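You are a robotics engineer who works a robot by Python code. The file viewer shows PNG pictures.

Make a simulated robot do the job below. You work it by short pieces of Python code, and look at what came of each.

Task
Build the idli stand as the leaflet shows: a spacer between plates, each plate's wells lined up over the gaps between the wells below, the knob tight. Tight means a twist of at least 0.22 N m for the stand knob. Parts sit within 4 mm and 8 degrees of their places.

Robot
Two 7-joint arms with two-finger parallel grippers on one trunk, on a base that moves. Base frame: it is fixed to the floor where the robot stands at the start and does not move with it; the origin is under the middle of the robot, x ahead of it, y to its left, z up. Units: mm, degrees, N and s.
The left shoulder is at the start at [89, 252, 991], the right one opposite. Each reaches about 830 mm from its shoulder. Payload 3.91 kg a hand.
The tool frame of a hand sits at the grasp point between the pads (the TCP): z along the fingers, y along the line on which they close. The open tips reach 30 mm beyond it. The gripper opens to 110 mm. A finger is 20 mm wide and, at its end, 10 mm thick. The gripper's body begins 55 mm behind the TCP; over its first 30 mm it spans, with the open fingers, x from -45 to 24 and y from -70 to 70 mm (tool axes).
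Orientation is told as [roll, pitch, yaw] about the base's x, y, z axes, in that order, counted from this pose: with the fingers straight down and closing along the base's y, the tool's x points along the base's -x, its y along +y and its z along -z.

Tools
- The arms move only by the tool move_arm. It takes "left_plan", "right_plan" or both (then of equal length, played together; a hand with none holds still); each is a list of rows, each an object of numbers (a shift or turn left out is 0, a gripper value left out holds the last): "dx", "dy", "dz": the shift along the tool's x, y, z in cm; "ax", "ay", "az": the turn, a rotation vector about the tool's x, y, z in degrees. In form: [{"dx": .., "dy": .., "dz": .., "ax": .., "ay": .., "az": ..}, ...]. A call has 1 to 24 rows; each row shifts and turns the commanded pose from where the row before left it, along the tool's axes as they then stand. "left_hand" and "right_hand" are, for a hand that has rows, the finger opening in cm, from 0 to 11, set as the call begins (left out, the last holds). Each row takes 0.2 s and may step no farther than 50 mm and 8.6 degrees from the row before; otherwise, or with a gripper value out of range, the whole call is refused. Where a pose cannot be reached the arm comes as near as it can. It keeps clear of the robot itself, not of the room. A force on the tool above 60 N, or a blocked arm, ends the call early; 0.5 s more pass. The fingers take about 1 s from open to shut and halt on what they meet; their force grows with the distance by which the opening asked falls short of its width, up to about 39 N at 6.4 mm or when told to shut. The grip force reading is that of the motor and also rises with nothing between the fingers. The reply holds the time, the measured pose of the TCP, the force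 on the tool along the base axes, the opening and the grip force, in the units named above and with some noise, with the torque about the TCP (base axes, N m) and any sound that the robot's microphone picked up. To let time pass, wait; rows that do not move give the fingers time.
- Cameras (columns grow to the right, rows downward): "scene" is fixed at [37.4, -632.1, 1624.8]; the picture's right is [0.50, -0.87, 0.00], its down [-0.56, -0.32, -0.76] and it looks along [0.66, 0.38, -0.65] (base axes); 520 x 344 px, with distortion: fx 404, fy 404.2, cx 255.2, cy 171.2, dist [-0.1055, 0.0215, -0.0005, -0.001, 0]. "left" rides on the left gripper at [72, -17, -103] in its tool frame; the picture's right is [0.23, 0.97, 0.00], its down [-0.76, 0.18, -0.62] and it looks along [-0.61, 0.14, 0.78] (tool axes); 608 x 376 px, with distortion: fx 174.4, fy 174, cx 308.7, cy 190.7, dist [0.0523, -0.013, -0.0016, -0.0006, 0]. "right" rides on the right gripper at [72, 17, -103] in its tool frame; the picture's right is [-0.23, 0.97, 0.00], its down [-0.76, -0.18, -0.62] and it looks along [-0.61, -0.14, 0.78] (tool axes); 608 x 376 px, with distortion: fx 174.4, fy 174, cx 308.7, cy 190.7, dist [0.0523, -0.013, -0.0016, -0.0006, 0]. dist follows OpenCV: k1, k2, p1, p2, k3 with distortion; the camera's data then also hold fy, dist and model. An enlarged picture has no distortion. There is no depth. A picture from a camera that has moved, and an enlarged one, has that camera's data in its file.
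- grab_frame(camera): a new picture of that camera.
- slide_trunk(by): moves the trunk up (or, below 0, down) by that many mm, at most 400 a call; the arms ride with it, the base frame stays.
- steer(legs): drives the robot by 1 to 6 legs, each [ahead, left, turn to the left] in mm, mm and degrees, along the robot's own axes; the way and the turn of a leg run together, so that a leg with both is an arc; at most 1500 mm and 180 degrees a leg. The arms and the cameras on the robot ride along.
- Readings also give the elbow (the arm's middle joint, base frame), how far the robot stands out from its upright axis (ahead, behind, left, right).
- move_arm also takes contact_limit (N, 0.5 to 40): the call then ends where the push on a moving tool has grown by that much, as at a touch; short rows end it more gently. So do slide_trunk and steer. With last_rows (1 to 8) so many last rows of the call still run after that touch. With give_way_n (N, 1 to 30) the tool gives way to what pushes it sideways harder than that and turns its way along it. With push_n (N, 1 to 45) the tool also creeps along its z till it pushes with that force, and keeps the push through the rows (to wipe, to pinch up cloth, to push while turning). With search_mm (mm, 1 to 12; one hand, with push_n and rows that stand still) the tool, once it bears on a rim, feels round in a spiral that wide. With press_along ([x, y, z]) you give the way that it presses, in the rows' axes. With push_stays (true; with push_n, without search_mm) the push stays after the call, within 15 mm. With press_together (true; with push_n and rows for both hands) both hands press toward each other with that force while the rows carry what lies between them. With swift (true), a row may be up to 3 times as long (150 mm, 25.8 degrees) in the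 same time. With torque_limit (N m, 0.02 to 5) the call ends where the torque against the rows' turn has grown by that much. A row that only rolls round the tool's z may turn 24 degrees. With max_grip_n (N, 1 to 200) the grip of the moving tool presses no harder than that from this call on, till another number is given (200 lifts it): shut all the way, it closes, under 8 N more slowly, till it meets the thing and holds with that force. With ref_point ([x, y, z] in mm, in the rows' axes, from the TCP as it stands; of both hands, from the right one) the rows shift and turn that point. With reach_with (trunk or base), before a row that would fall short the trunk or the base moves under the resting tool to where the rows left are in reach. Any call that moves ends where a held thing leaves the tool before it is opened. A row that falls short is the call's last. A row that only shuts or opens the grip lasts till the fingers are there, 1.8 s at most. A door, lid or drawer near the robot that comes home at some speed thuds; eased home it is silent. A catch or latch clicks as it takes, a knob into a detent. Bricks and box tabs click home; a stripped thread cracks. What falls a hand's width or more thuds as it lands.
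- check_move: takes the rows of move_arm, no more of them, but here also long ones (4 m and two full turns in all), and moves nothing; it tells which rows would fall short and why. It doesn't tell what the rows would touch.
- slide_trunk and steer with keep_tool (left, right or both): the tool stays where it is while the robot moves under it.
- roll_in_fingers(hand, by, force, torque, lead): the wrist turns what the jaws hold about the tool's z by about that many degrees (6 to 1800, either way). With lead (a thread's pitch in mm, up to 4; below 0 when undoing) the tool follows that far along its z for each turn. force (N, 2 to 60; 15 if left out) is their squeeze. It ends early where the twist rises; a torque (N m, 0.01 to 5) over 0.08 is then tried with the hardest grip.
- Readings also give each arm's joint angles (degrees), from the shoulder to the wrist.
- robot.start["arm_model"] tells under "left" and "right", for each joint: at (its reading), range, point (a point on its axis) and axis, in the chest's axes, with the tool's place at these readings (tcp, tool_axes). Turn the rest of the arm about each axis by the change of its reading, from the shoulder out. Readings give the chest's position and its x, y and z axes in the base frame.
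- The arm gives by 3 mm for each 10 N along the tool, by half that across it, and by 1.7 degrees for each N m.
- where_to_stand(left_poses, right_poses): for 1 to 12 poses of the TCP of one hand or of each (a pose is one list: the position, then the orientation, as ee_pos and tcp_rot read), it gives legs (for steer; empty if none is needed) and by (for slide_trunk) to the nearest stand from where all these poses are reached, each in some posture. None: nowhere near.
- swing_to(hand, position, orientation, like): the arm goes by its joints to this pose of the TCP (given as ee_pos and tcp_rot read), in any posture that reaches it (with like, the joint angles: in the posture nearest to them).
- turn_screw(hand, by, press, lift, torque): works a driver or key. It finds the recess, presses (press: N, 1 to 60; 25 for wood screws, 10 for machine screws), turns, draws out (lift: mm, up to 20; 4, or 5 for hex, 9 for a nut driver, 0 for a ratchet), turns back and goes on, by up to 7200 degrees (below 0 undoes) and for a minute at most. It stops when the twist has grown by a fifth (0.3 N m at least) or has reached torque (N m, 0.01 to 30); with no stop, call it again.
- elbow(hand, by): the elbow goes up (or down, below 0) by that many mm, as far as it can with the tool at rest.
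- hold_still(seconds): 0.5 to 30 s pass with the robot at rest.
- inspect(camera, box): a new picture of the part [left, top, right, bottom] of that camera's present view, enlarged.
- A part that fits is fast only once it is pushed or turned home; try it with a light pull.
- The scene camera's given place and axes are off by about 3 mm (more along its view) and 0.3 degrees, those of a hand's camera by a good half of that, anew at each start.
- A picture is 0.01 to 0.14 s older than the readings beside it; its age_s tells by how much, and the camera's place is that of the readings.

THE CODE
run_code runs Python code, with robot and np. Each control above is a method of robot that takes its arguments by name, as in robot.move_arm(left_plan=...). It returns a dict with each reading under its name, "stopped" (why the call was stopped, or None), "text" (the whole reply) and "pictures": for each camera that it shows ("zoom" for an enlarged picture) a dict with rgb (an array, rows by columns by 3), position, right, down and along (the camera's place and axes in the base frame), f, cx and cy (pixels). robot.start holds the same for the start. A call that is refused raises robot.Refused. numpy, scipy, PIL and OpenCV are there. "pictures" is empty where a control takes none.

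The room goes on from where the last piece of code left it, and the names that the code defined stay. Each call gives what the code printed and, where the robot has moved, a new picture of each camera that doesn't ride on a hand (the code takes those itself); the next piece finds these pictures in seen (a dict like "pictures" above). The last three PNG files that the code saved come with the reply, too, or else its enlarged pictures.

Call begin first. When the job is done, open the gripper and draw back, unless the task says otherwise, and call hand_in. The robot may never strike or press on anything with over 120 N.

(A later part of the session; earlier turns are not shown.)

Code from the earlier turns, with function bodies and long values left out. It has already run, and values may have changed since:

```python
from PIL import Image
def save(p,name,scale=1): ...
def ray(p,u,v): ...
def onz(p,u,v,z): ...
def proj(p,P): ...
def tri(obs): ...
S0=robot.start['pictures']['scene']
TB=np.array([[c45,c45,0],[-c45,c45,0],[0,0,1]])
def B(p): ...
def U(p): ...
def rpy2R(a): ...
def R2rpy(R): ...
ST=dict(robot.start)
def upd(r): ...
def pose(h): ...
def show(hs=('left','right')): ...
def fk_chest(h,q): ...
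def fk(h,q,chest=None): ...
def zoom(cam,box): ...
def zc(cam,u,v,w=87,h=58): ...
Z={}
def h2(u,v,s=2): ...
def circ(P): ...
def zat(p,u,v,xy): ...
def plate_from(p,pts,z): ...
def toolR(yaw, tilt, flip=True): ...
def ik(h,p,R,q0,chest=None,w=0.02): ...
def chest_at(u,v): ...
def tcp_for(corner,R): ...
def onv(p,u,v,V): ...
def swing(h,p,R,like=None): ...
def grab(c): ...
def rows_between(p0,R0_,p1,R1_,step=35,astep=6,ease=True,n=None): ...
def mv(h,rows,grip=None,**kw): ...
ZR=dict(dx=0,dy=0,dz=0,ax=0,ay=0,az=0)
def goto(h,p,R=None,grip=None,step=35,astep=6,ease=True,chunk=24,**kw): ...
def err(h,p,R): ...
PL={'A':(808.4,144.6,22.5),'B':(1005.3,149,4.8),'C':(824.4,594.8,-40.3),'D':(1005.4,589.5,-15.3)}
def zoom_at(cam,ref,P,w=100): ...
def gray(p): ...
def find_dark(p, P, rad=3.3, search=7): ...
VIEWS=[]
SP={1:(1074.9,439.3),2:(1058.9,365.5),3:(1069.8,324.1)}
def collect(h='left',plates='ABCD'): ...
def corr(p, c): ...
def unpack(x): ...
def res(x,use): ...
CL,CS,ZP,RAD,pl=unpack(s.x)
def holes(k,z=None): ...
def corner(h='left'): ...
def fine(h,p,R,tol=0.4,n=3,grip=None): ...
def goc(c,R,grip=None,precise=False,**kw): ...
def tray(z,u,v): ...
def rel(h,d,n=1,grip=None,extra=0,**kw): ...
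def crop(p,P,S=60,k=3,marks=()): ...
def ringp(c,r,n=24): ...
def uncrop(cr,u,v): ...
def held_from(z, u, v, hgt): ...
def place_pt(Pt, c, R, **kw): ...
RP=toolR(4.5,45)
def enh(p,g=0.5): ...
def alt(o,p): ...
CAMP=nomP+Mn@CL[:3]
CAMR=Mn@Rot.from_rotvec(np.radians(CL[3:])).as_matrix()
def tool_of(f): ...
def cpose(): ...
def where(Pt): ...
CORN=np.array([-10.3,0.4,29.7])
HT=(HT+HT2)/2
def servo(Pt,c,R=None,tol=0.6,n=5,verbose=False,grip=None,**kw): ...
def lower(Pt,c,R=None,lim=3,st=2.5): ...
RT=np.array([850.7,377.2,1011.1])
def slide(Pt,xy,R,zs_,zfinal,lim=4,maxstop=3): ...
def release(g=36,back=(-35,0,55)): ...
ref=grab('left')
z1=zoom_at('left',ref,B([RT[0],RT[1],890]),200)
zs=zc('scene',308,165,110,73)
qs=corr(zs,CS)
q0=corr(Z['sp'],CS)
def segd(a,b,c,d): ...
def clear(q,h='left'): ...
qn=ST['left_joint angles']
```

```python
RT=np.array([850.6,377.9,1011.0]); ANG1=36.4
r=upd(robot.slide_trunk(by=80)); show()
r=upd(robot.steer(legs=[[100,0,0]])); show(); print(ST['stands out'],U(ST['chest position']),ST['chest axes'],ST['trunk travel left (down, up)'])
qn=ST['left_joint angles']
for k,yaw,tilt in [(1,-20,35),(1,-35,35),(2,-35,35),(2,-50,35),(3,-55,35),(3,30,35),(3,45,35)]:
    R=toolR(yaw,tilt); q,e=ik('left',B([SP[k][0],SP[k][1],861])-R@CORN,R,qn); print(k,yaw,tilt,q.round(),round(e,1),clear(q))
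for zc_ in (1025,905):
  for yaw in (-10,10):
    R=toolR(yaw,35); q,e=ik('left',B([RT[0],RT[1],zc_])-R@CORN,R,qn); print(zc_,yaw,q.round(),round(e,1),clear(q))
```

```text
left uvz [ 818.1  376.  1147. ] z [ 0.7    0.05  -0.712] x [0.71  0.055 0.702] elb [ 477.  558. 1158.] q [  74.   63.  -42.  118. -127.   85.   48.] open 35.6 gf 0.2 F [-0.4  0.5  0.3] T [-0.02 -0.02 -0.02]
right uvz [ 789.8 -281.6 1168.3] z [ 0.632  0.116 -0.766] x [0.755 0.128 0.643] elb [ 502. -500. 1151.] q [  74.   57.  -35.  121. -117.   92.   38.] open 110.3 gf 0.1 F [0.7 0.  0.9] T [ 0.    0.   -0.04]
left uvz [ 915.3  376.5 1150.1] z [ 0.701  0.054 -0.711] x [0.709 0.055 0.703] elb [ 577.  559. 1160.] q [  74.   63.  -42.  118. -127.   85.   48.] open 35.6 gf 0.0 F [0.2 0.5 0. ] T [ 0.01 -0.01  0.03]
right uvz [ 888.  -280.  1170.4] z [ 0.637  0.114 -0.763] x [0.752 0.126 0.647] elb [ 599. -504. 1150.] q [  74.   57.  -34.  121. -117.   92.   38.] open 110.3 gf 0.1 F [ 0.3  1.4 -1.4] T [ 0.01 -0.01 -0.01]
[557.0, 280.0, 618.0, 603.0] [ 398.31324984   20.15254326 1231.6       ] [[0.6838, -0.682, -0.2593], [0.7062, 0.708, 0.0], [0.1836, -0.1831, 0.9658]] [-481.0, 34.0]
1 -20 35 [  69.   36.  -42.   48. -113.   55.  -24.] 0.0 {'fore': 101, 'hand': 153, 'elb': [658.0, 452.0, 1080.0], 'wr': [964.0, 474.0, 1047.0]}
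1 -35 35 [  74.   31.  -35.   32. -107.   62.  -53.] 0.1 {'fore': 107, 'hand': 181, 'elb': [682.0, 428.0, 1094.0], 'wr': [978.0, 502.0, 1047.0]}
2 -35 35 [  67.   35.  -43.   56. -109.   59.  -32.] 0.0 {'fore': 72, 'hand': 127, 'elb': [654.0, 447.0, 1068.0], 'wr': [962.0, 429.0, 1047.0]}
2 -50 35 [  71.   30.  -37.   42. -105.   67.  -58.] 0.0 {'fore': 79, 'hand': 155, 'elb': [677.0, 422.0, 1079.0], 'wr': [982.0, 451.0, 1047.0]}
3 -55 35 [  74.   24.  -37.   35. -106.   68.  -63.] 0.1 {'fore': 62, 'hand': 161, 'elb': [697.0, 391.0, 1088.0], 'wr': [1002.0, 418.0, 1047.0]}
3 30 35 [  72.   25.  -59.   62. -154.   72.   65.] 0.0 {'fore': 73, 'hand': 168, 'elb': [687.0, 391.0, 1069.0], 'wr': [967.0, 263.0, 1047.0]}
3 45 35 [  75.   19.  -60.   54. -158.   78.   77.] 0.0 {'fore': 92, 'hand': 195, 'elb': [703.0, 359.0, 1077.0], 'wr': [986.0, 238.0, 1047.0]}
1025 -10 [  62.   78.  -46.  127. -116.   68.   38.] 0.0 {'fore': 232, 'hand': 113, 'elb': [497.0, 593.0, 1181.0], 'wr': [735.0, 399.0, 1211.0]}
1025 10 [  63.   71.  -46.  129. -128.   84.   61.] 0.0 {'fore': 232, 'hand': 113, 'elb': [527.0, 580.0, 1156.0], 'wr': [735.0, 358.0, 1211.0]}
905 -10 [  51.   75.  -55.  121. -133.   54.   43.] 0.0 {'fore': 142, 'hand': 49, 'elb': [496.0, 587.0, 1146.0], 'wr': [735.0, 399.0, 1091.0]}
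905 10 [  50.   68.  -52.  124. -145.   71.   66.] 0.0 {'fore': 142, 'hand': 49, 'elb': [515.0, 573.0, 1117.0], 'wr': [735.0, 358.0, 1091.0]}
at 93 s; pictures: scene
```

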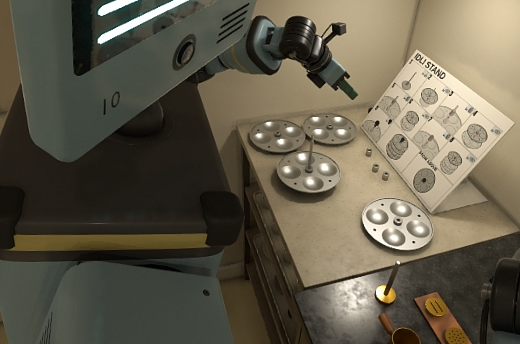

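```python
RS=toolR(-25,35)
goc([1040,440,1030],RS,grip=30); show(['left']); print(clear(ST['left_joint angles']))
r=upd(robot.elbow(hand='left',by=120)); show(['left']); print(clear(ST['left_joint angles']))
goc([SP[1][0]-10,SP[1][1],960],RS); show(['left']); print(clear(ST['left_joint angles']))
ref=grab('left'); save(ref,'a.png',2)
```

```text
left uvz [1031.5  443.4 1058.3] z [ 0.52  -0.246 -0.818] x [ 0.744 -0.341  0.575] elb [ 633.  516. 1142.] q [  78.   50.  -45.   70. -106.   72.  -15.] open 29.7 gf 0.0 F [-0.   0.4 -0.4] T [ 0.03 -0.01 -0.02]
{'fore': 215, 'hand': 195, 'elb': [632.0, 515.0, 1142.0], 'wr': [931.0, 491.0, 1212.0]}
left uvz [1032.   443.4 1058.6] z [ 0.521 -0.247 -0.817] x [ 0.741 -0.345  0.576] elb [ 631.  528. 1261.] q [ 117.   55. -113.   70.  -69.   46.  -17.] open 29.7 gf 0.1 F [-0.1 -0.2  0.2] T [ 0.01  0.   -0.01]
{'fore': 245, 'hand': 199, 'elb': [631.0, 529.0, 1263.0], 'wr': [934.0, 491.0, 1215.0]}
left uvz [1058.   438.1  993.4] z [ 0.517 -0.244 -0.82 ] x [ 0.743 -0.348  0.572] elb [ 662.  501. 1225.] q [ 107.   48. -110.   59.  -65.   41.  -24.] open 29.7 gf 0.1 F [-0.1 -0.  -0.9] T [0.   0.01 0.01]
{'fore': 196, 'hand': 189, 'elb': [662.0, 503.0, 1226.0], 'wr': [960.0, 485.0, 1150.0]}
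at 98 s; pictures: scene, a.png
```

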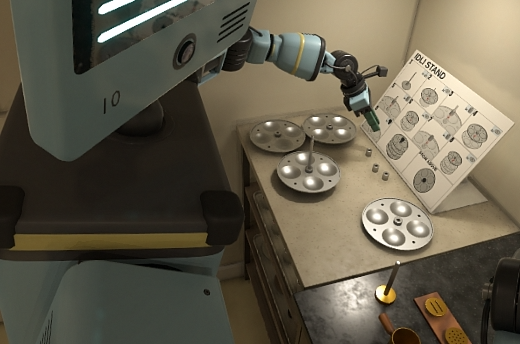

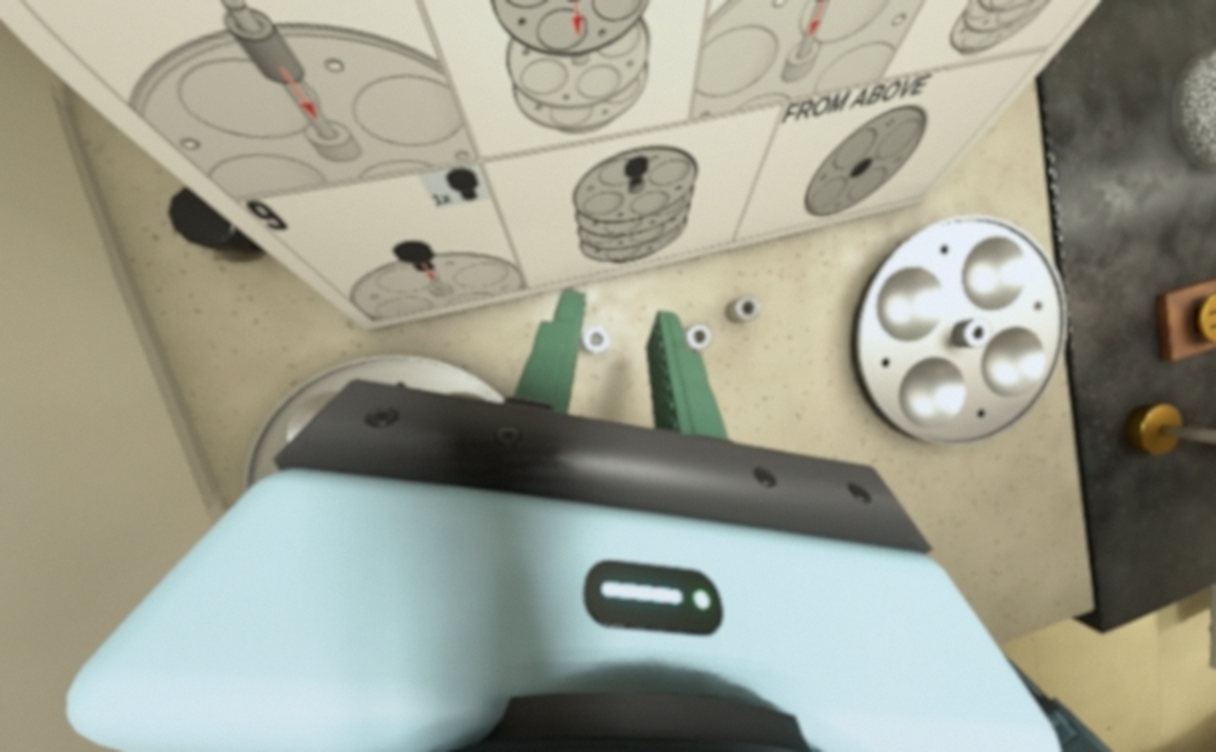

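```python
KZ1=zc('left',108,110,100,62); save(enh(KZ1,0.55),'a.png',2)
za=zoom_at('left',ref,B([1066,380,877]),130); save(za,'b.png',2)
goc([SP[1][0],SP[1][1],895],RS,step=20); show(['left']); print(clear(ST['left_joint angles']))
ref=grab('left'); zb=zoom_at('left',ref,B(SP[1]),100); 
im,cr=crop(corr(zb,CL),B(SP[1]),S=110,k=4,marks=[ringp(SP[1],9,24),ringp(SP[1],5,12)]); Image.fromarray(im).save('c.png'); print(cr)
```

```text
left uvz [1066.5  439.1  922.6] z [ 0.518 -0.243 -0.82 ] x [ 0.743 -0.348  0.572] elb [ 678.  477. 1180.] q [  96.   43. -106.   48.  -61.   38.  -32.] open 29.7 gf 0.1 F [ 1.1  0.6 -0.4] T [ 0.01 -0.01  0.01]
{'fore': 149, 'hand': 173, 'elb': [678.0, 479.0, 1182.0], 'wr': [969.0, 486.0, 1080.0]}
(189, 70, 4)
at 100 s; pictures: scene, a.png, b.png, c.png
```

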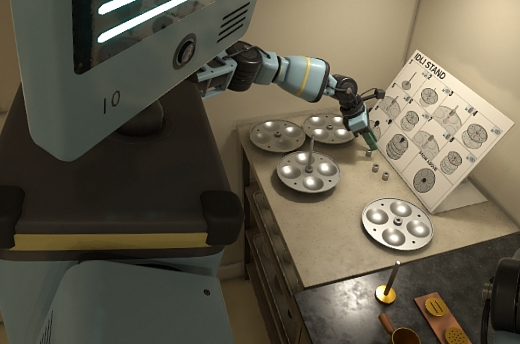

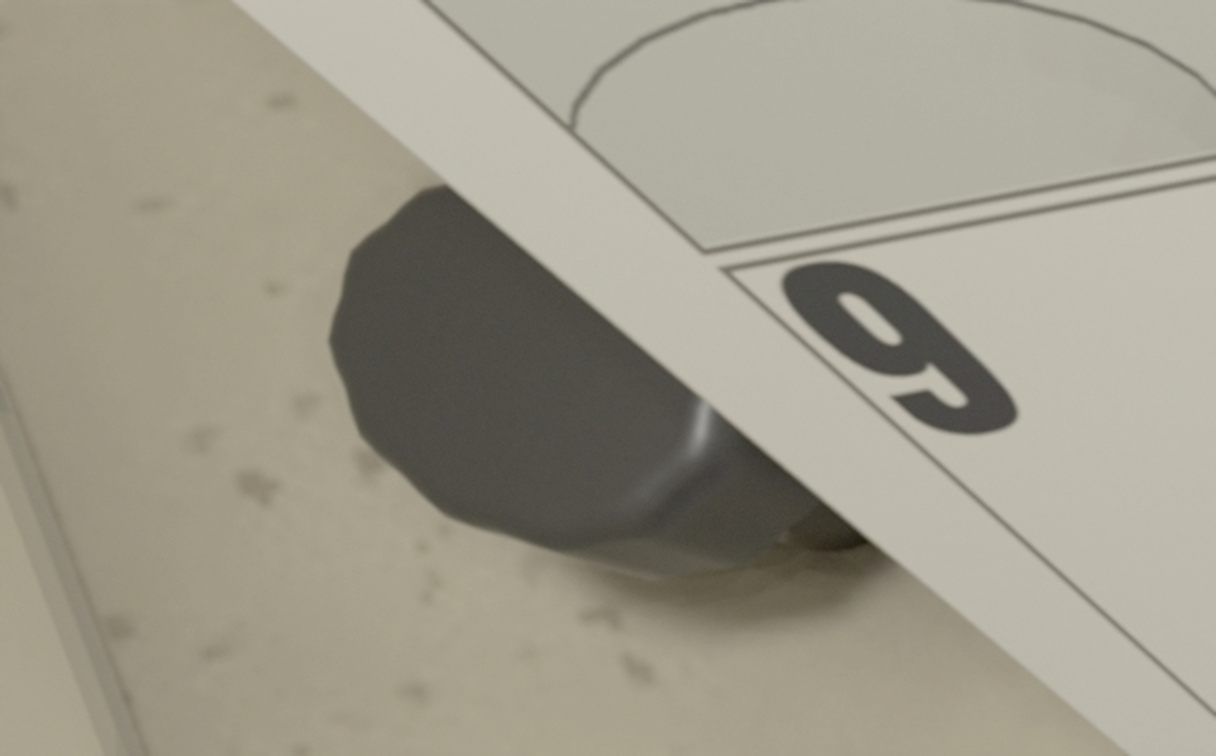

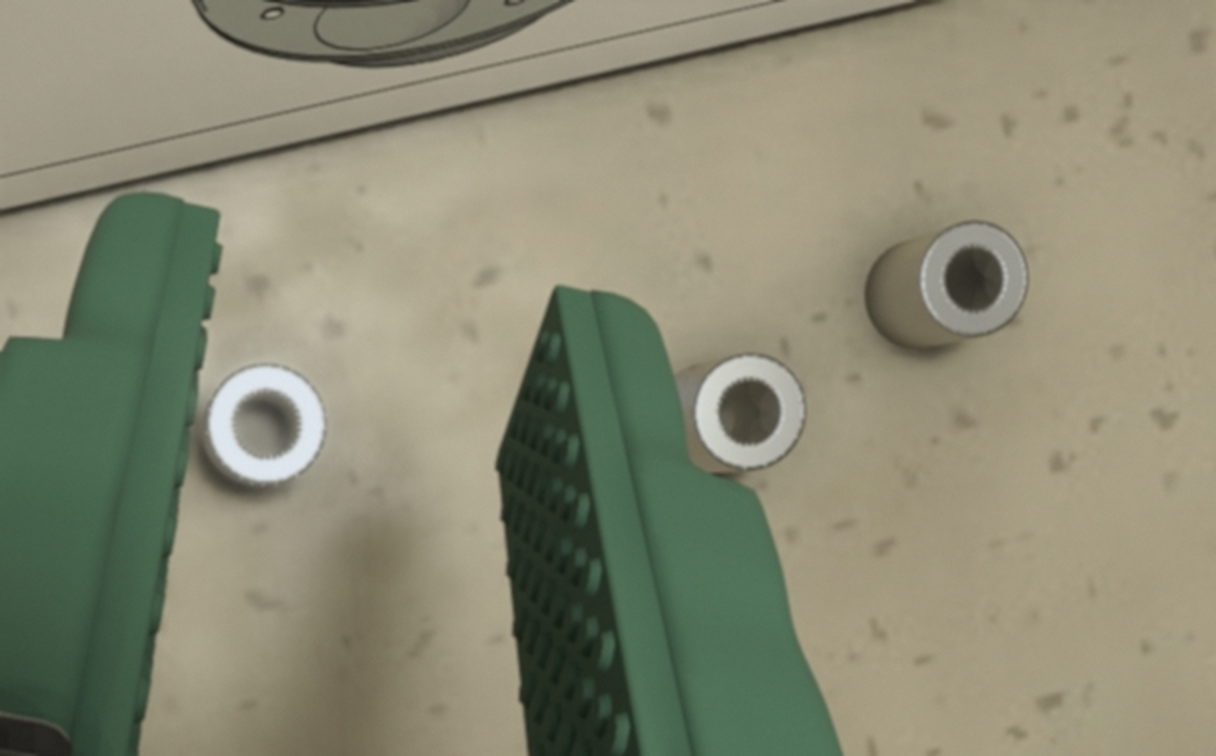

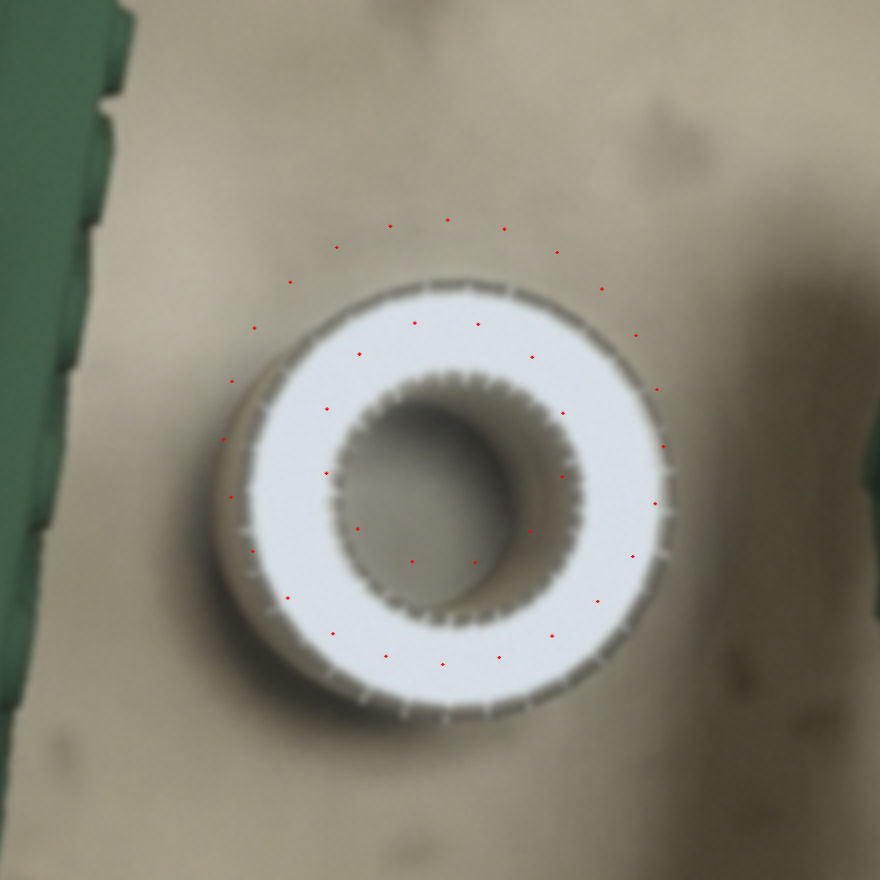

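```python
S1=U(onz(corr(zb,CL),*uncrop(cr,457,499),877)); print(S1)
qa=corr(za,CL)
for k,pt in ((1,(266,424)),(2,(750,411)),(3,(974,279))): print(k,U(onz(qa,*h2(*pt),877)).round(1),SP[k].round(1))
print(servo(CORN,[S1[0],S1[1],885],RS,tol=1.0))
r=lower(CORN,[S1[0],S1[1],864],RS,lim=3)
print(servo(CORN,[S1[0],S1[1],864],RS,tol=1.2,n=2)); print(clear(ST['left_joint angles']))
mv('left',[ZR]*3,grip=0); show(['left']); SPZ=where(CORN)[2]
rel('left',[0,0,25],n=4); upd(robot.hold_still(seconds=0.5)); show(['left'])
ref=grab('left'); z=zoom_at('left',ref,B(where(CORN)+[0,0,13]),100); save(z,'b.png',2)
zs=zc('scene',368,145); save(zs,'c.png',2)
```

```text
[1071.5700135   433.91578536  877.        ]
1 [1071.2  433.   877. ] [1073.9  433.9  877.7]
2 [1055.1  359.7  877. ] [1057.8  361.1  877.7]
3 [1066.3  319.5  877. ] [1069.2  321.1  877.6]
[1070.6992478   433.84498138  885.31488214]
at [1071.7  434.2  864.9] F [-0.5 -0.6  0.8] T [0.01 0.01 0.  ] 
[1071.69712883  434.19738937  864.92047161]
{'fore': 131, 'hand': 161, 'elb': [678.0, 475.0, 1166.0], 'wr': [965.0, 483.0, 1052.0]}
left uvz [1062.4  437.6  895. ] z [ 0.52  -0.235 -0.821] x [ 0.742 -0.352  0.571] elb [ 677.  473. 1162.] q [  93.   42. -105.   47.  -61.   36.  -34.] open 16.3 gf 38.8 F [-1.  -0.3 -0.2] T [-0.01  0.01 -0.01]
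left uvz [1061.8  437.7  920.3] z [ 0.52  -0.235 -0.821] x [ 0.742 -0.352  0.571] elb [ 672.  484. 1185.] q [  98.   44. -110.   52.  -61.   36.  -30.] open 16.3 gf 39.1 F [ 0.2 -0.4 -0.9] T [-0.01  0.01  0.01]
at 105 s; pictures: scene, b.png, c.png
```

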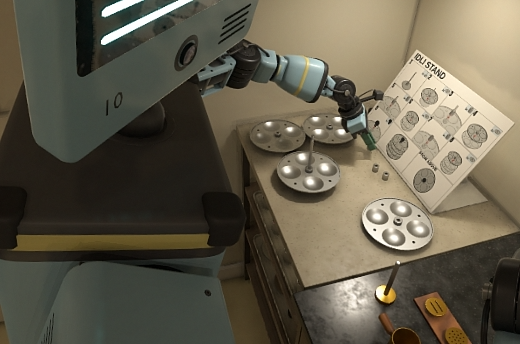

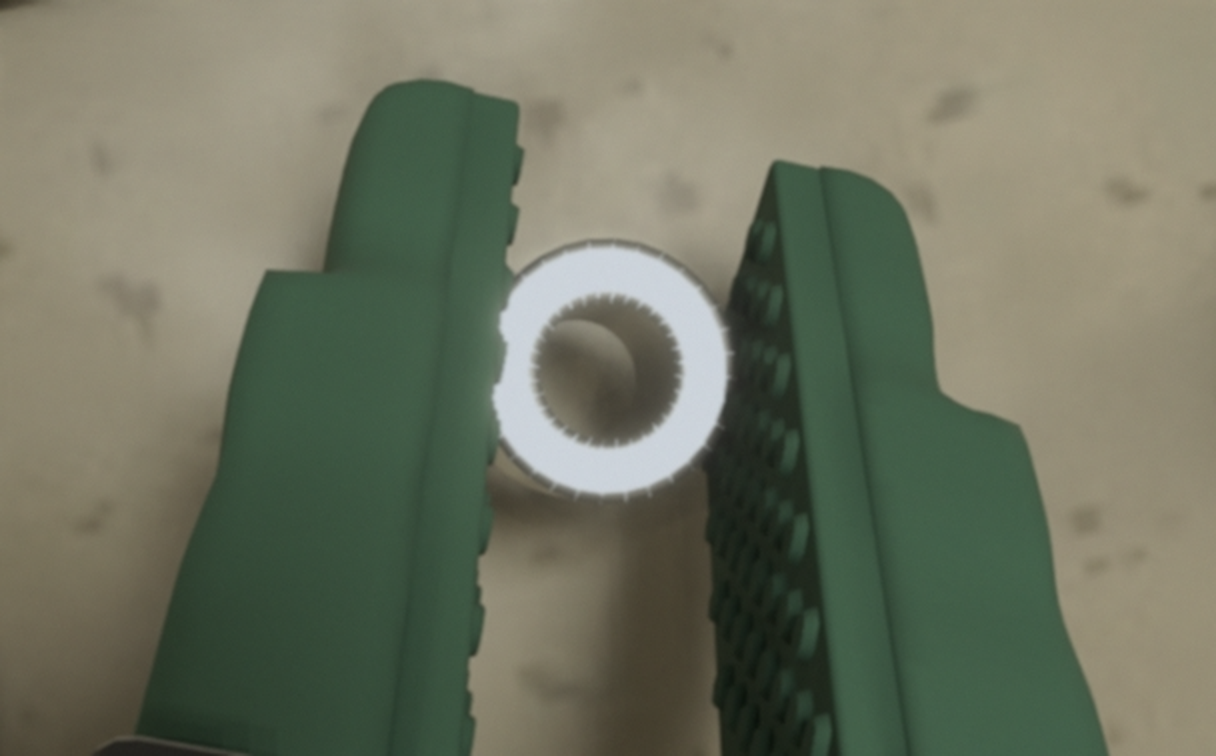

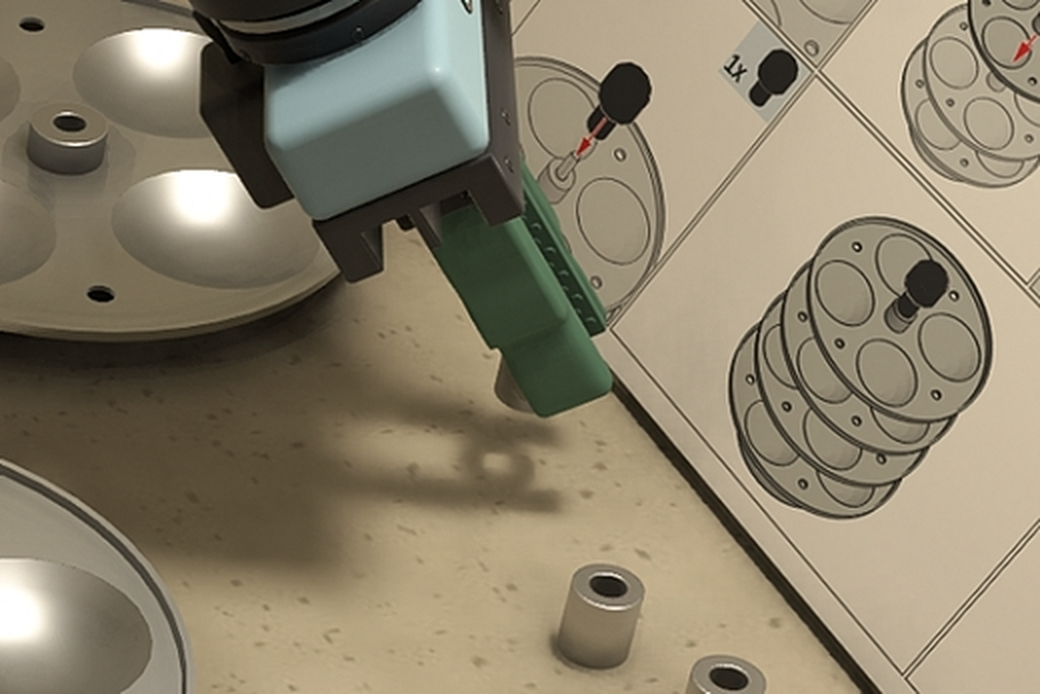

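```python
def upt(R): return R.T@np.array([0,0,1.])
def held_from(z,u,v,hgt,R):
    n=upt(R); o,d=tray(z,u,v); return o+d*((CORN+n*hgt-o)@n)/(d@n)
hg=877-SPZ; ST_=held_from(z,*h2(608,370),hg,RS); SB_=held_from(z,*h2(573,381),hg-21,RS)
print(hg,ST_,SB_,U(RS@(ST_-SB_)), 'dia', 252/2/z['f']*((ST_-CAMP)@CAMR[:,2]))
SB_=ST_-upt(RS)*21
goc([1050,440,1060],RS); show(['left'])
RQ=toolR(-10,35)
goc([900,390,1060],RQ); show(['left'])
place_pt(SB_,[RT[0]-17,RT[1],1022],RQ,step=20); show(['left'])
ref=grab('left'); save(ref,'a.png',2); z=zoom_at('left',ref,B(RT),100)
im,cr=crop(corr(z,CL),B(RT),S=110,k=4,marks=[ringp(RT,3,12)]); Image.fromarray(im).save('c.png')
```

```text
11.977310618892375 [-3.59910107  0.65261354 19.7704235 ] [-15.64899864   0.50427099  36.96926075] [-0.05738996 -0.13691651 21.        ] dia 17.423437496324265
left uvz [1042.6  445.1 1088.9] z [ 0.518 -0.24  -0.821] x [ 0.745 -0.346  0.571] elb [ 640.  522. 1274.] q [ 120.   53. -113.   67.  -67.   50.  -18.] open 16.3 gf 39.4 F [-0.1 -0.4  0.3] T [ 0.02 -0.01 -0.01]
left uvz [ 893.1  393.9 1089.9] z [ 0.57  -0.102 -0.815] x [ 0.803 -0.142  0.579] elb [ 532.  584. 1273.] q [ 138.   73. -124.  116. -104.   54.   37.] open 16.3 gf 39.3 F [ 0.9  0.5 -0.2] T [-0.01 -0.    0.02]
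left uvz [ 826.3  377.8 1061.9] z [ 0.563 -0.099 -0.82 ] x [ 0.808 -0.142  0.572] elb [ 486.  601. 1244.] q [ 136.   82. -124.  131. -113.   58.   45.] open 16.3 gf 39.1 F [ 0.1 -0.1 -0.8] T [0.   0.   0.01]
at 110 s; pictures: scene, a.png, c.png
```

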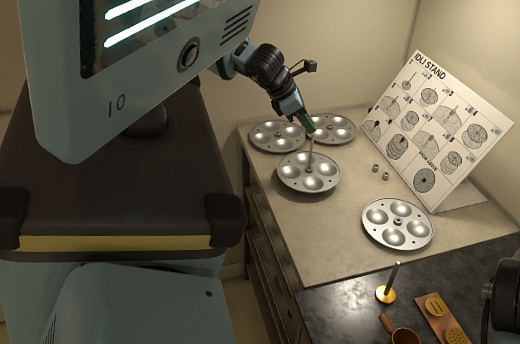

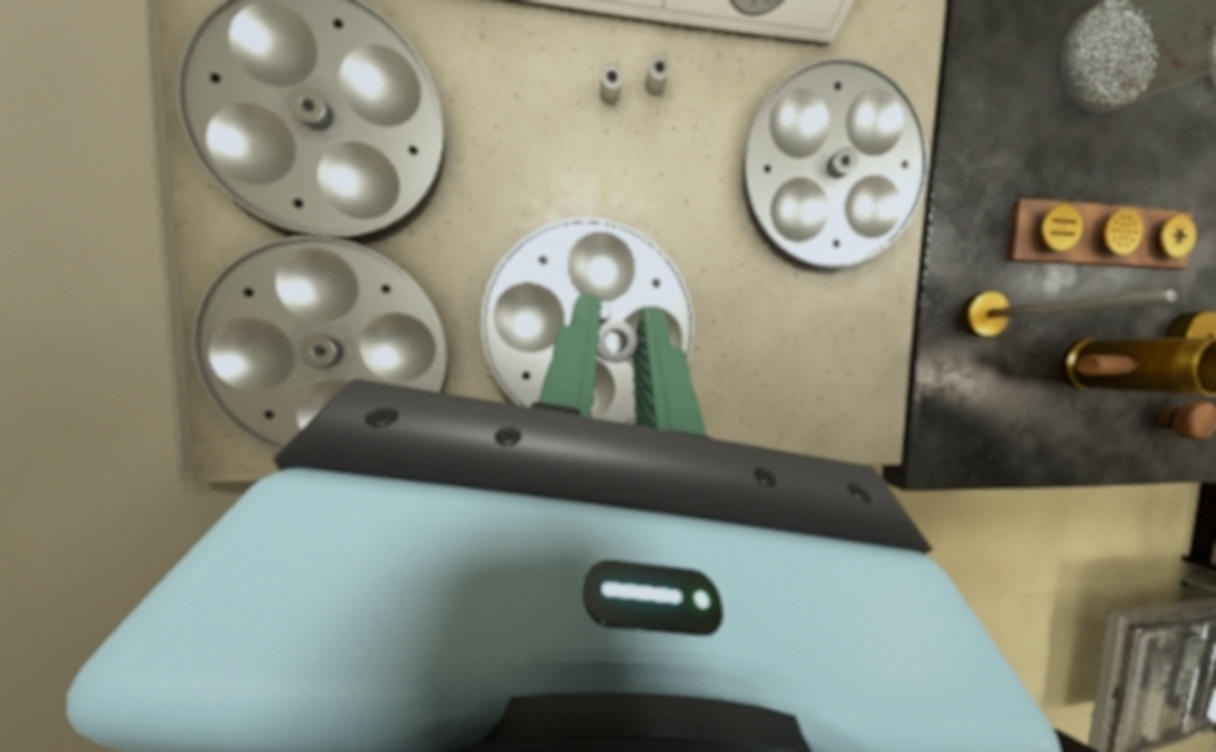

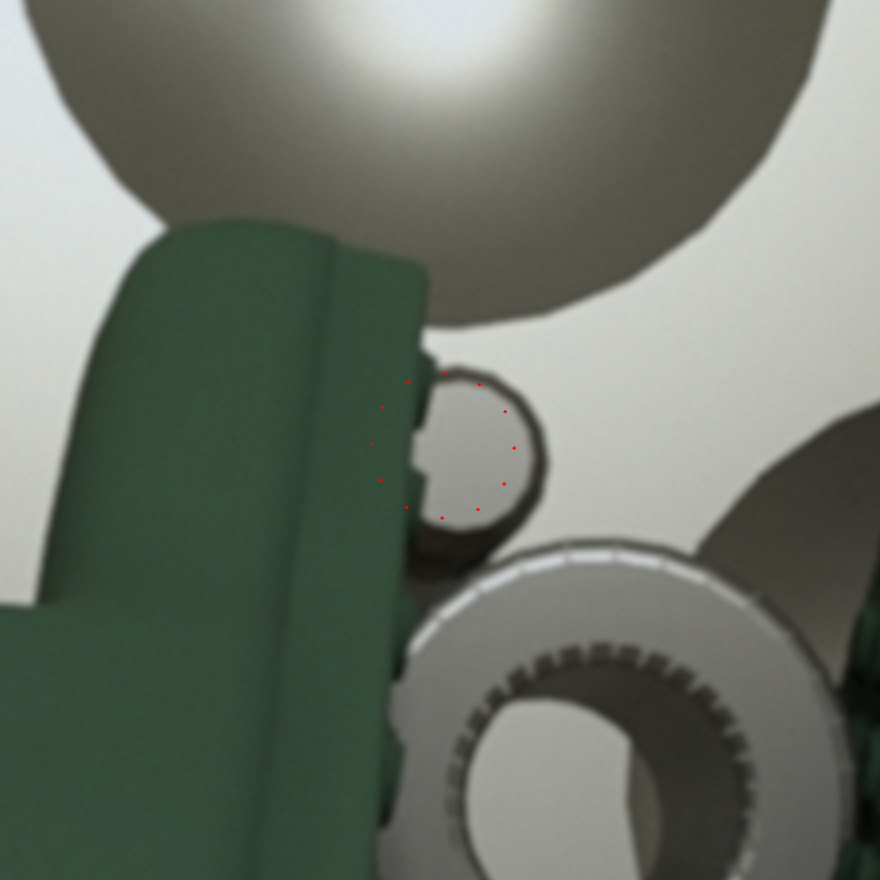

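```python
RT=U(onz(corr(z,CL),*uncrop(cr,459,455),1011)); print(RT)
print(servo(SB_,[RT[0],RT[1],1016],RQ,verbose=True,n=6))
r=lower(SB_,[RT[0],RT[1],990],RQ,st=1.5)
ref=grab('left'); z=zoom_at('left',ref,B(where(ST_)),100); save(z,'b.png',2); show(['left'])
```

```text
[ 850.22110089  377.20621745 1011.        ]
 e [15.69  2.25 -7.37]
 e [1.14 0.01 0.75]
 e [ 0.42 -0.37 -0.17]
[ 849.79797474  377.57602062 1016.1652306 ]
at [850.8 376.9 990. ] F [1.  0.3 0.3] T [-0.01  0.02 -0.01] 
left uvz [ 841.   380.6 1030.1] z [ 0.566 -0.099 -0.818] x [ 0.805 -0.143  0.575] elb [ 504.  597. 1246.] q [ 130.   79. -125.  127. -118.   52.   47.] open 16.3 gf 38.7 F [1.  0.3 0.3] T [-0.01  0.02 -0.01]
at 115 s; pictures: scene, b.png
```

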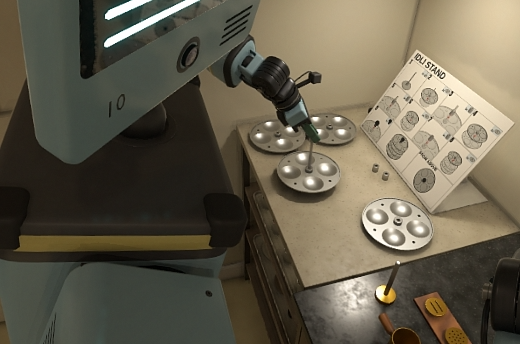

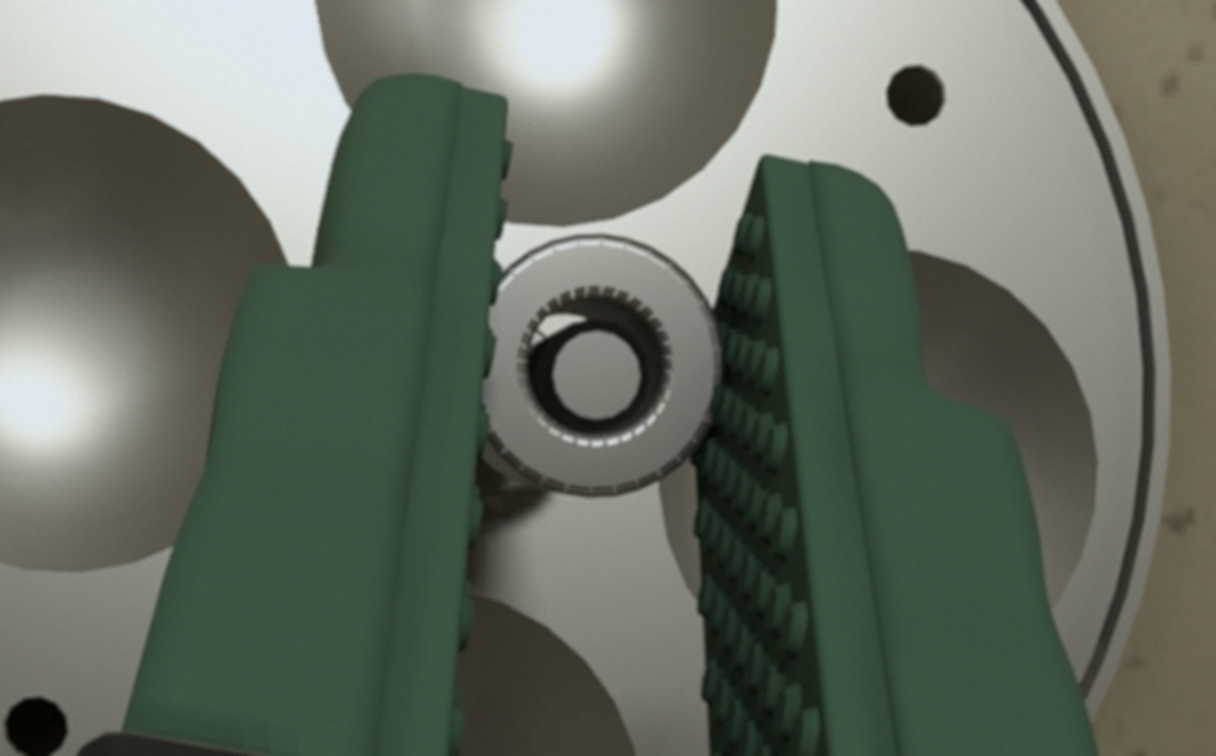

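```python
r=slide(SB_,RT,RQ,(965,940,912,892),901); show(['left'])
ref=grab('left'); save(ref,'a.png',2)
zs=zc('scene',305,155,130,87); save(zs,'c.png',2)
```

```text
at [848.7 376.8 964.3] F [ 2.6  0.1 -0.5] T [-0.01 -0.04  0.05] 
at [851.2 377.2 939. ] F [0.1 0.2 0. ] T [ 0.01 -0.01 -0.03] 
at [850.6 376.7 913.8] F [ 0.3 -1.4  0.7] T [-0.06 -0.04  0.02] 
at [848.  378.1 904.3] F [ 2.3 -1.2 -1. ] T [-0.01 -0.04  0.01] STOP
left uvz [841.2 380.  944.2] z [ 0.565 -0.097 -0.819] x [ 0.806 -0.144  0.574] elb [ 520.  589. 1223.] q [ 111.   76. -121.  122. -135.   44.   57.] open 16.3 gf 38.7 F [ 2.3 -1.2 -1. ] T [-0.01 -0.04  0.01]
STOPPED stopped in row 9 (left hand): the force on the tool changed by as much as was asked; the commanded pose now lies on the row's line, as far along as the tool got
at 126 s; pictures: scene, a.png, c.png
```

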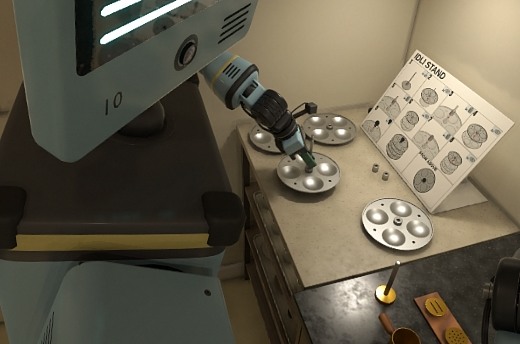

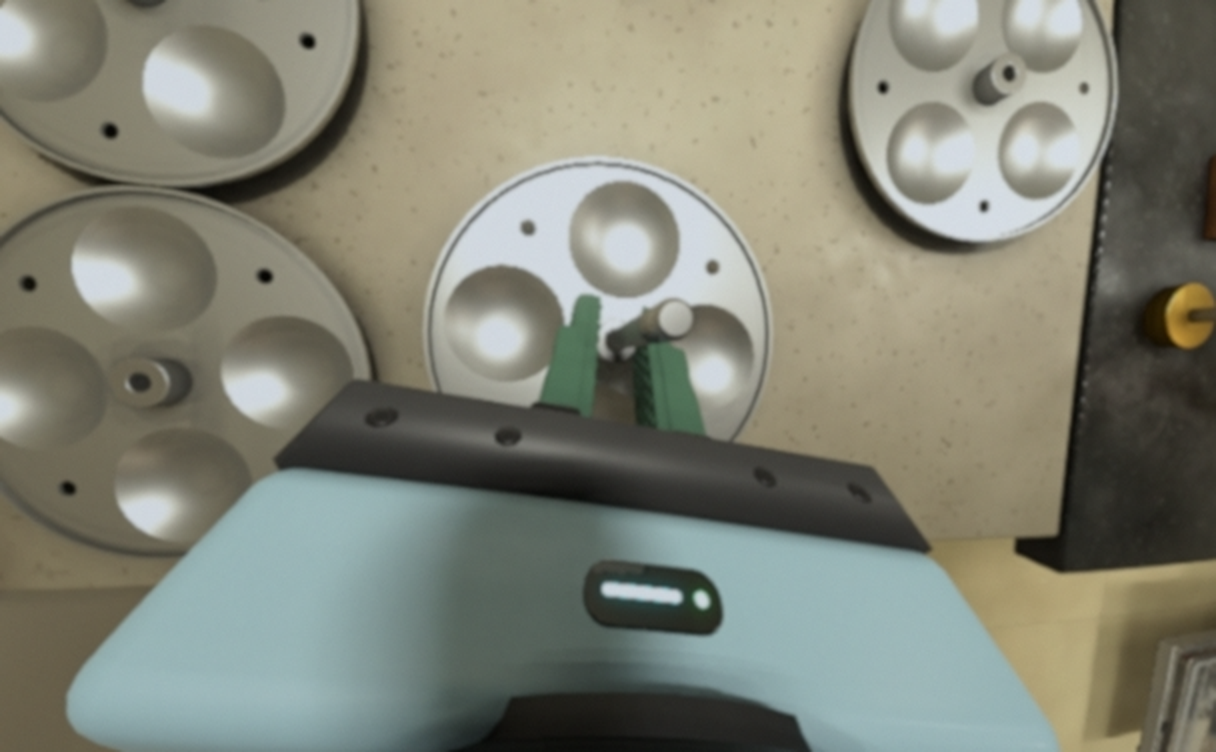

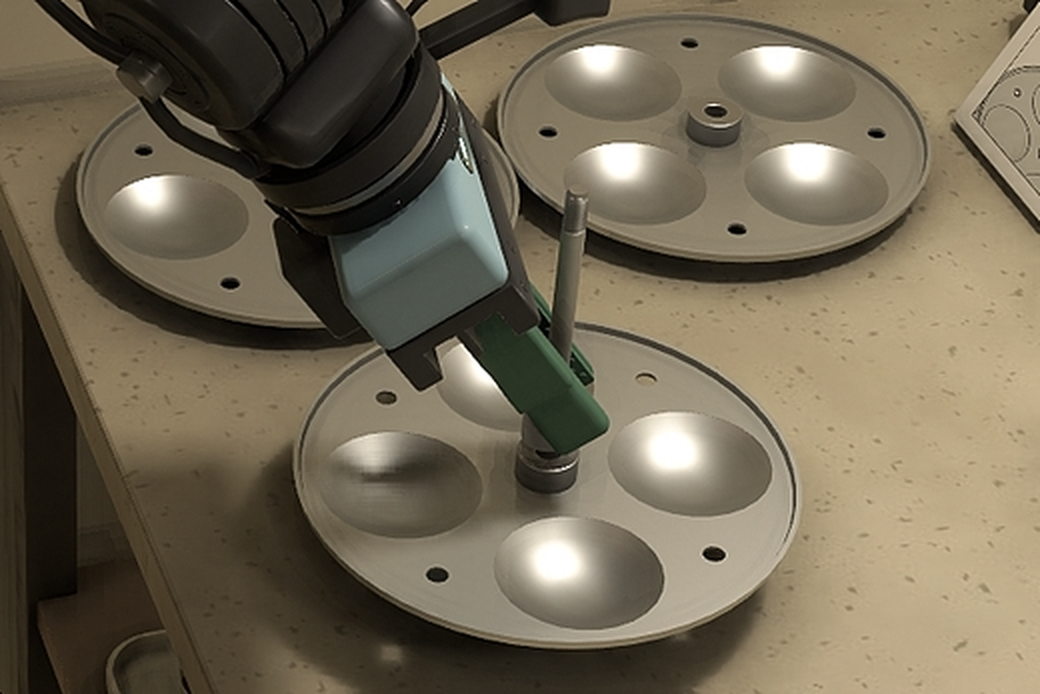

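```python
for i in range(3):
    r=lower(SB_,[RT[0]-0.7,RT[1],895],RQ,lim=4,st=0.8)
    if where(SB_)[2]<901.5: break
release(g=32,back=(-30,0,50)); show(['left'])
goc([825,377,1045],RQ); 
zs=zc('scene',308,165,110,73); save(zs,'c.png',2)
RB=toolR(5,45)
goc([930,230,1045],RB,grip=34); show(['left']); print(clear(ST['left_joint angles']))
goc([PL['B'][0]-2,PL['B'][1],960],RB); show(['left']); print(clear(ST['left_joint angles']))
goc([PL['B'][0]-2,PL['B'][1],900],RB,step=20); show(['left']); print(clear(ST['left_joint angles']))
def look_at(P,rads,name='b.png',S=110,k=4,w=100):
    global z,cr,ref
    ref=grab('left'); z=zoom_at('left',ref,B(P),w)
    im,cr=crop(corr(z,CL),B(P),S=S,k=k,marks=[ringp(P,r_,24) for r_ in rads]); Image.fromarray(im).save(name)
def mark(u,v,zz): return U(onz(corr(z,CL),*uncrop(cr,u,v),zz))
look_at(np.array([*PL['B'][:2],880.5]),(5,11))
```

```text
at [849.9 378.1 898. ] F [-0.1 -0.2  0.3] T [0.02 0.01 0.  ] STOP
left uvz [809.6 386.3 999.4] z [ 0.563 -0.1   -0.82 ] x [ 0.807 -0.144  0.572] elb [ 478.  600. 1228.] q [ 116.   85. -116.  131. -125.   52.   48.] open 31.7 gf 0.0 F [-0.1  0.4 -0.4] T [ 0.    0.03 -0.02]
left uvz [ 916.3  228.3 1075. ] z [ 0.71   0.056 -0.702] x [0.699 0.064 0.712] elb [ 664.  495. 1272.] q [ 118.   47. -108.  122. -134.   73.   91.] open 33.7 gf 0.1 F [ 0.5 -0.4  0. ] T [-0.02  0.01  0.01]
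{'fore': 252, 'hand': 191, 'elb': [663.0, 497.0, 1271.0], 'wr': [780.0, 218.0, 1209.0]}
left uvz [990.4 148.6 985. ] z [ 0.703  0.06  -0.708] x [0.706 0.062 0.706] elb [ 726.  399. 1222.] q [ 105.   27. -109.   97. -140.   66.   93.] open 33.7 gf 0.0 F [-0.1 -0.6  0.3] T [0.03 0.   0.02]
{'fore': 201, 'hand': 249, 'elb': [727.0, 400.0, 1220.0], 'wr': [856.0, 137.0, 1120.0]}
left uvz [991.2 148.8 927. ] z [ 0.703  0.06  -0.708] x [0.706 0.062 0.706] elb [ 729.  387. 1183.] q [ 100.   25. -111.   92. -146.   63.   96.] open 33.7 gf 0.1 F [ 0.1  0.1 -0.4] T [-0.   -0.01 -0.01]
{'fore': 170, 'hand': 242, 'elb': [729.0, 388.0, 1187.0], 'wr': [857.0, 136.0, 1063.0]}
at 138 s; pictures: scene, c.png, b.png
```

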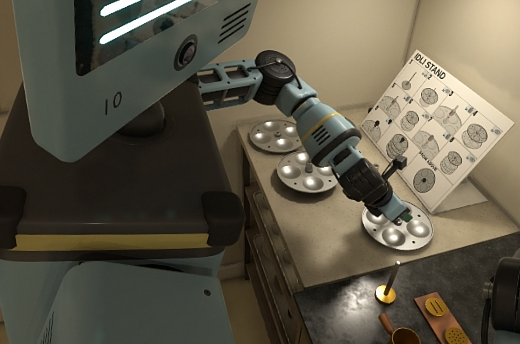

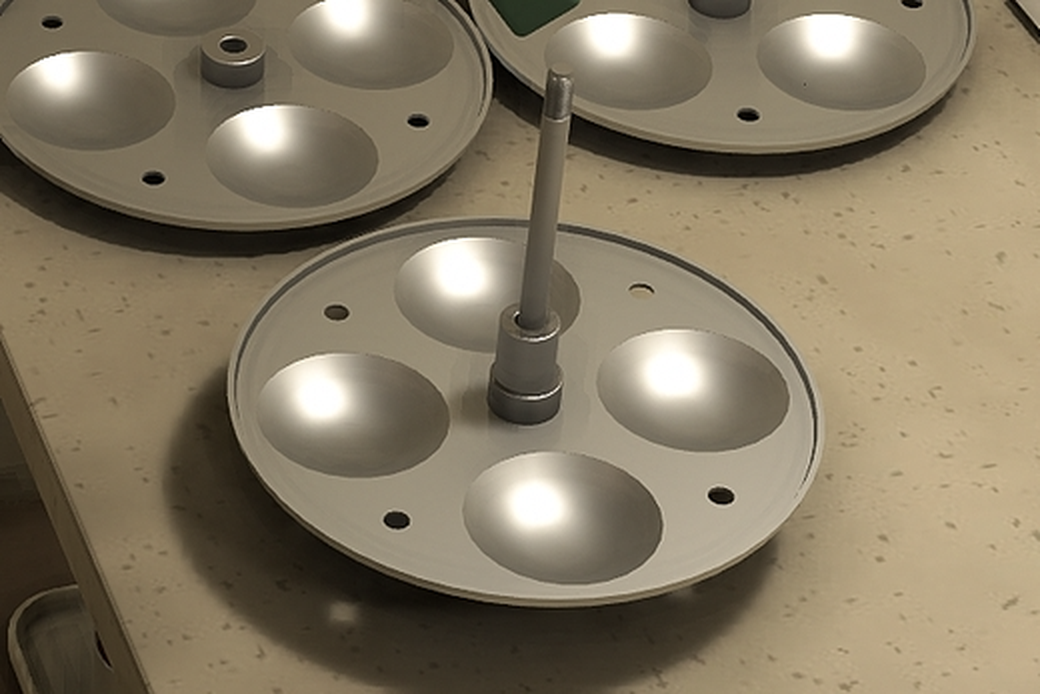

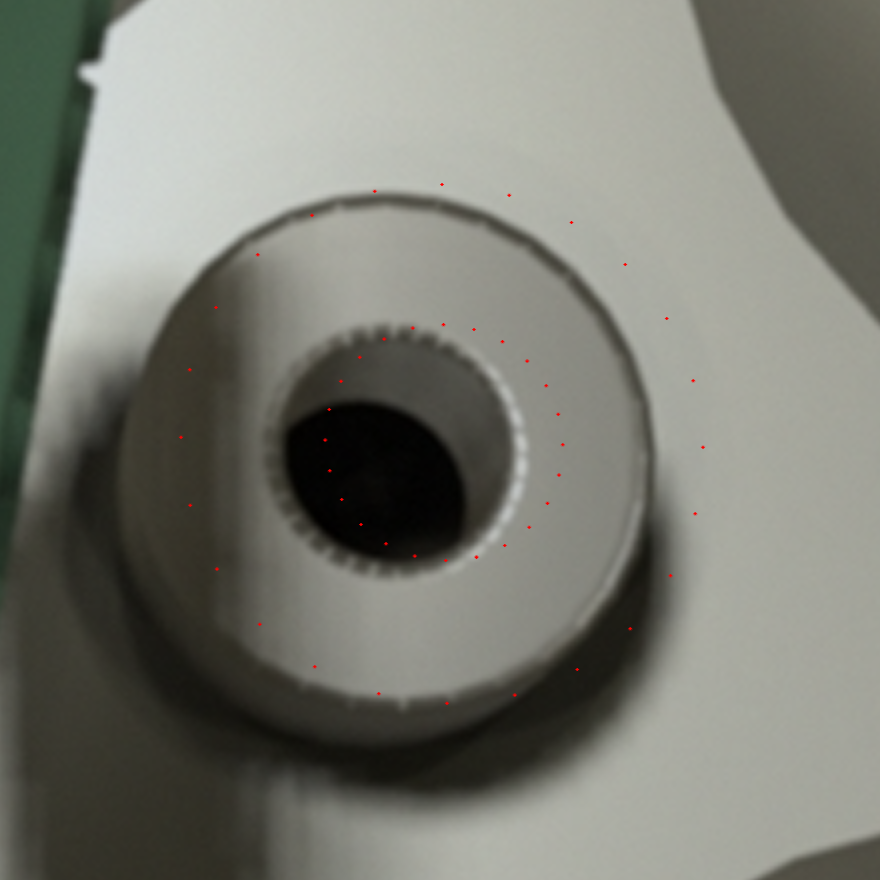

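```python
def pick_plate(c,R):
    print(servo(CORN,[c[0],c[1],885],R,tol=1.0))
    r=lower(CORN,[c[0],c[1],866],R,lim=3,st=1.0)
    rel('left',[0,0,0.8]); w=where(CORN); print('grip at',w.round(1),'off',(w[:2]-c[:2]).round(1))
    if np.linalg.norm(w[:2]-c[:2])>2.5 or w[2]>876.5: print('not gripped'); return False
    mv('left',[ZR]*3,grip=0); show(['left'])
    global GZ; GZ=where(CORN)[2]
    rel('left',[0,0,30],n=6,extra=1); upd(robot.hold_still(seconds=0.5)); show(['left'])
    return True
cB=mark(397,451,880.5); print(cB)
if pick_plate(cB,RB):
    look_at(where(CORN)+[0,0,880.5-GZ],(5,11))
    zw=zoom_at('left',ref,B(where(CORN)+[20,0,0]),260); save(zw,'a.png',2)
```

```text
[1005.8138712   150.61639229  880.5       ]
[1005.85439144  151.28020955  885.98901701]
at [1004.6  150.4  873.5] F [-0.2  0.2  0.1] T [0.01 0.01 0.03] STOP
grip at [1005.2  149.4  873. ] off [-0.6 -1.2]
left uvz [991.1 148.9 902. ] z [ 0.709  0.056 -0.703] x [0.7   0.064 0.711] elb [ 729.  385. 1172.] q [  97.   24. -112.   90. -149.   61.   99.] open 21.1 gf 39.3 F [-0.7  0.4  0.3] T [-0.04  0.01 -0.04]
left uvz [991.4 150.1 933.2] z [ 0.709  0.056 -0.703] x [0.701 0.063 0.711] elb [ 726.  391. 1186.] q [ 100.   26. -111.   93. -146.   63.   96.] open 21.1 gf 38.9 F [-0.6 -0.2 -1.7] T [-0.03 -0.01 -0.01]
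at 147 s; pictures: scene, b.png, a.png
```

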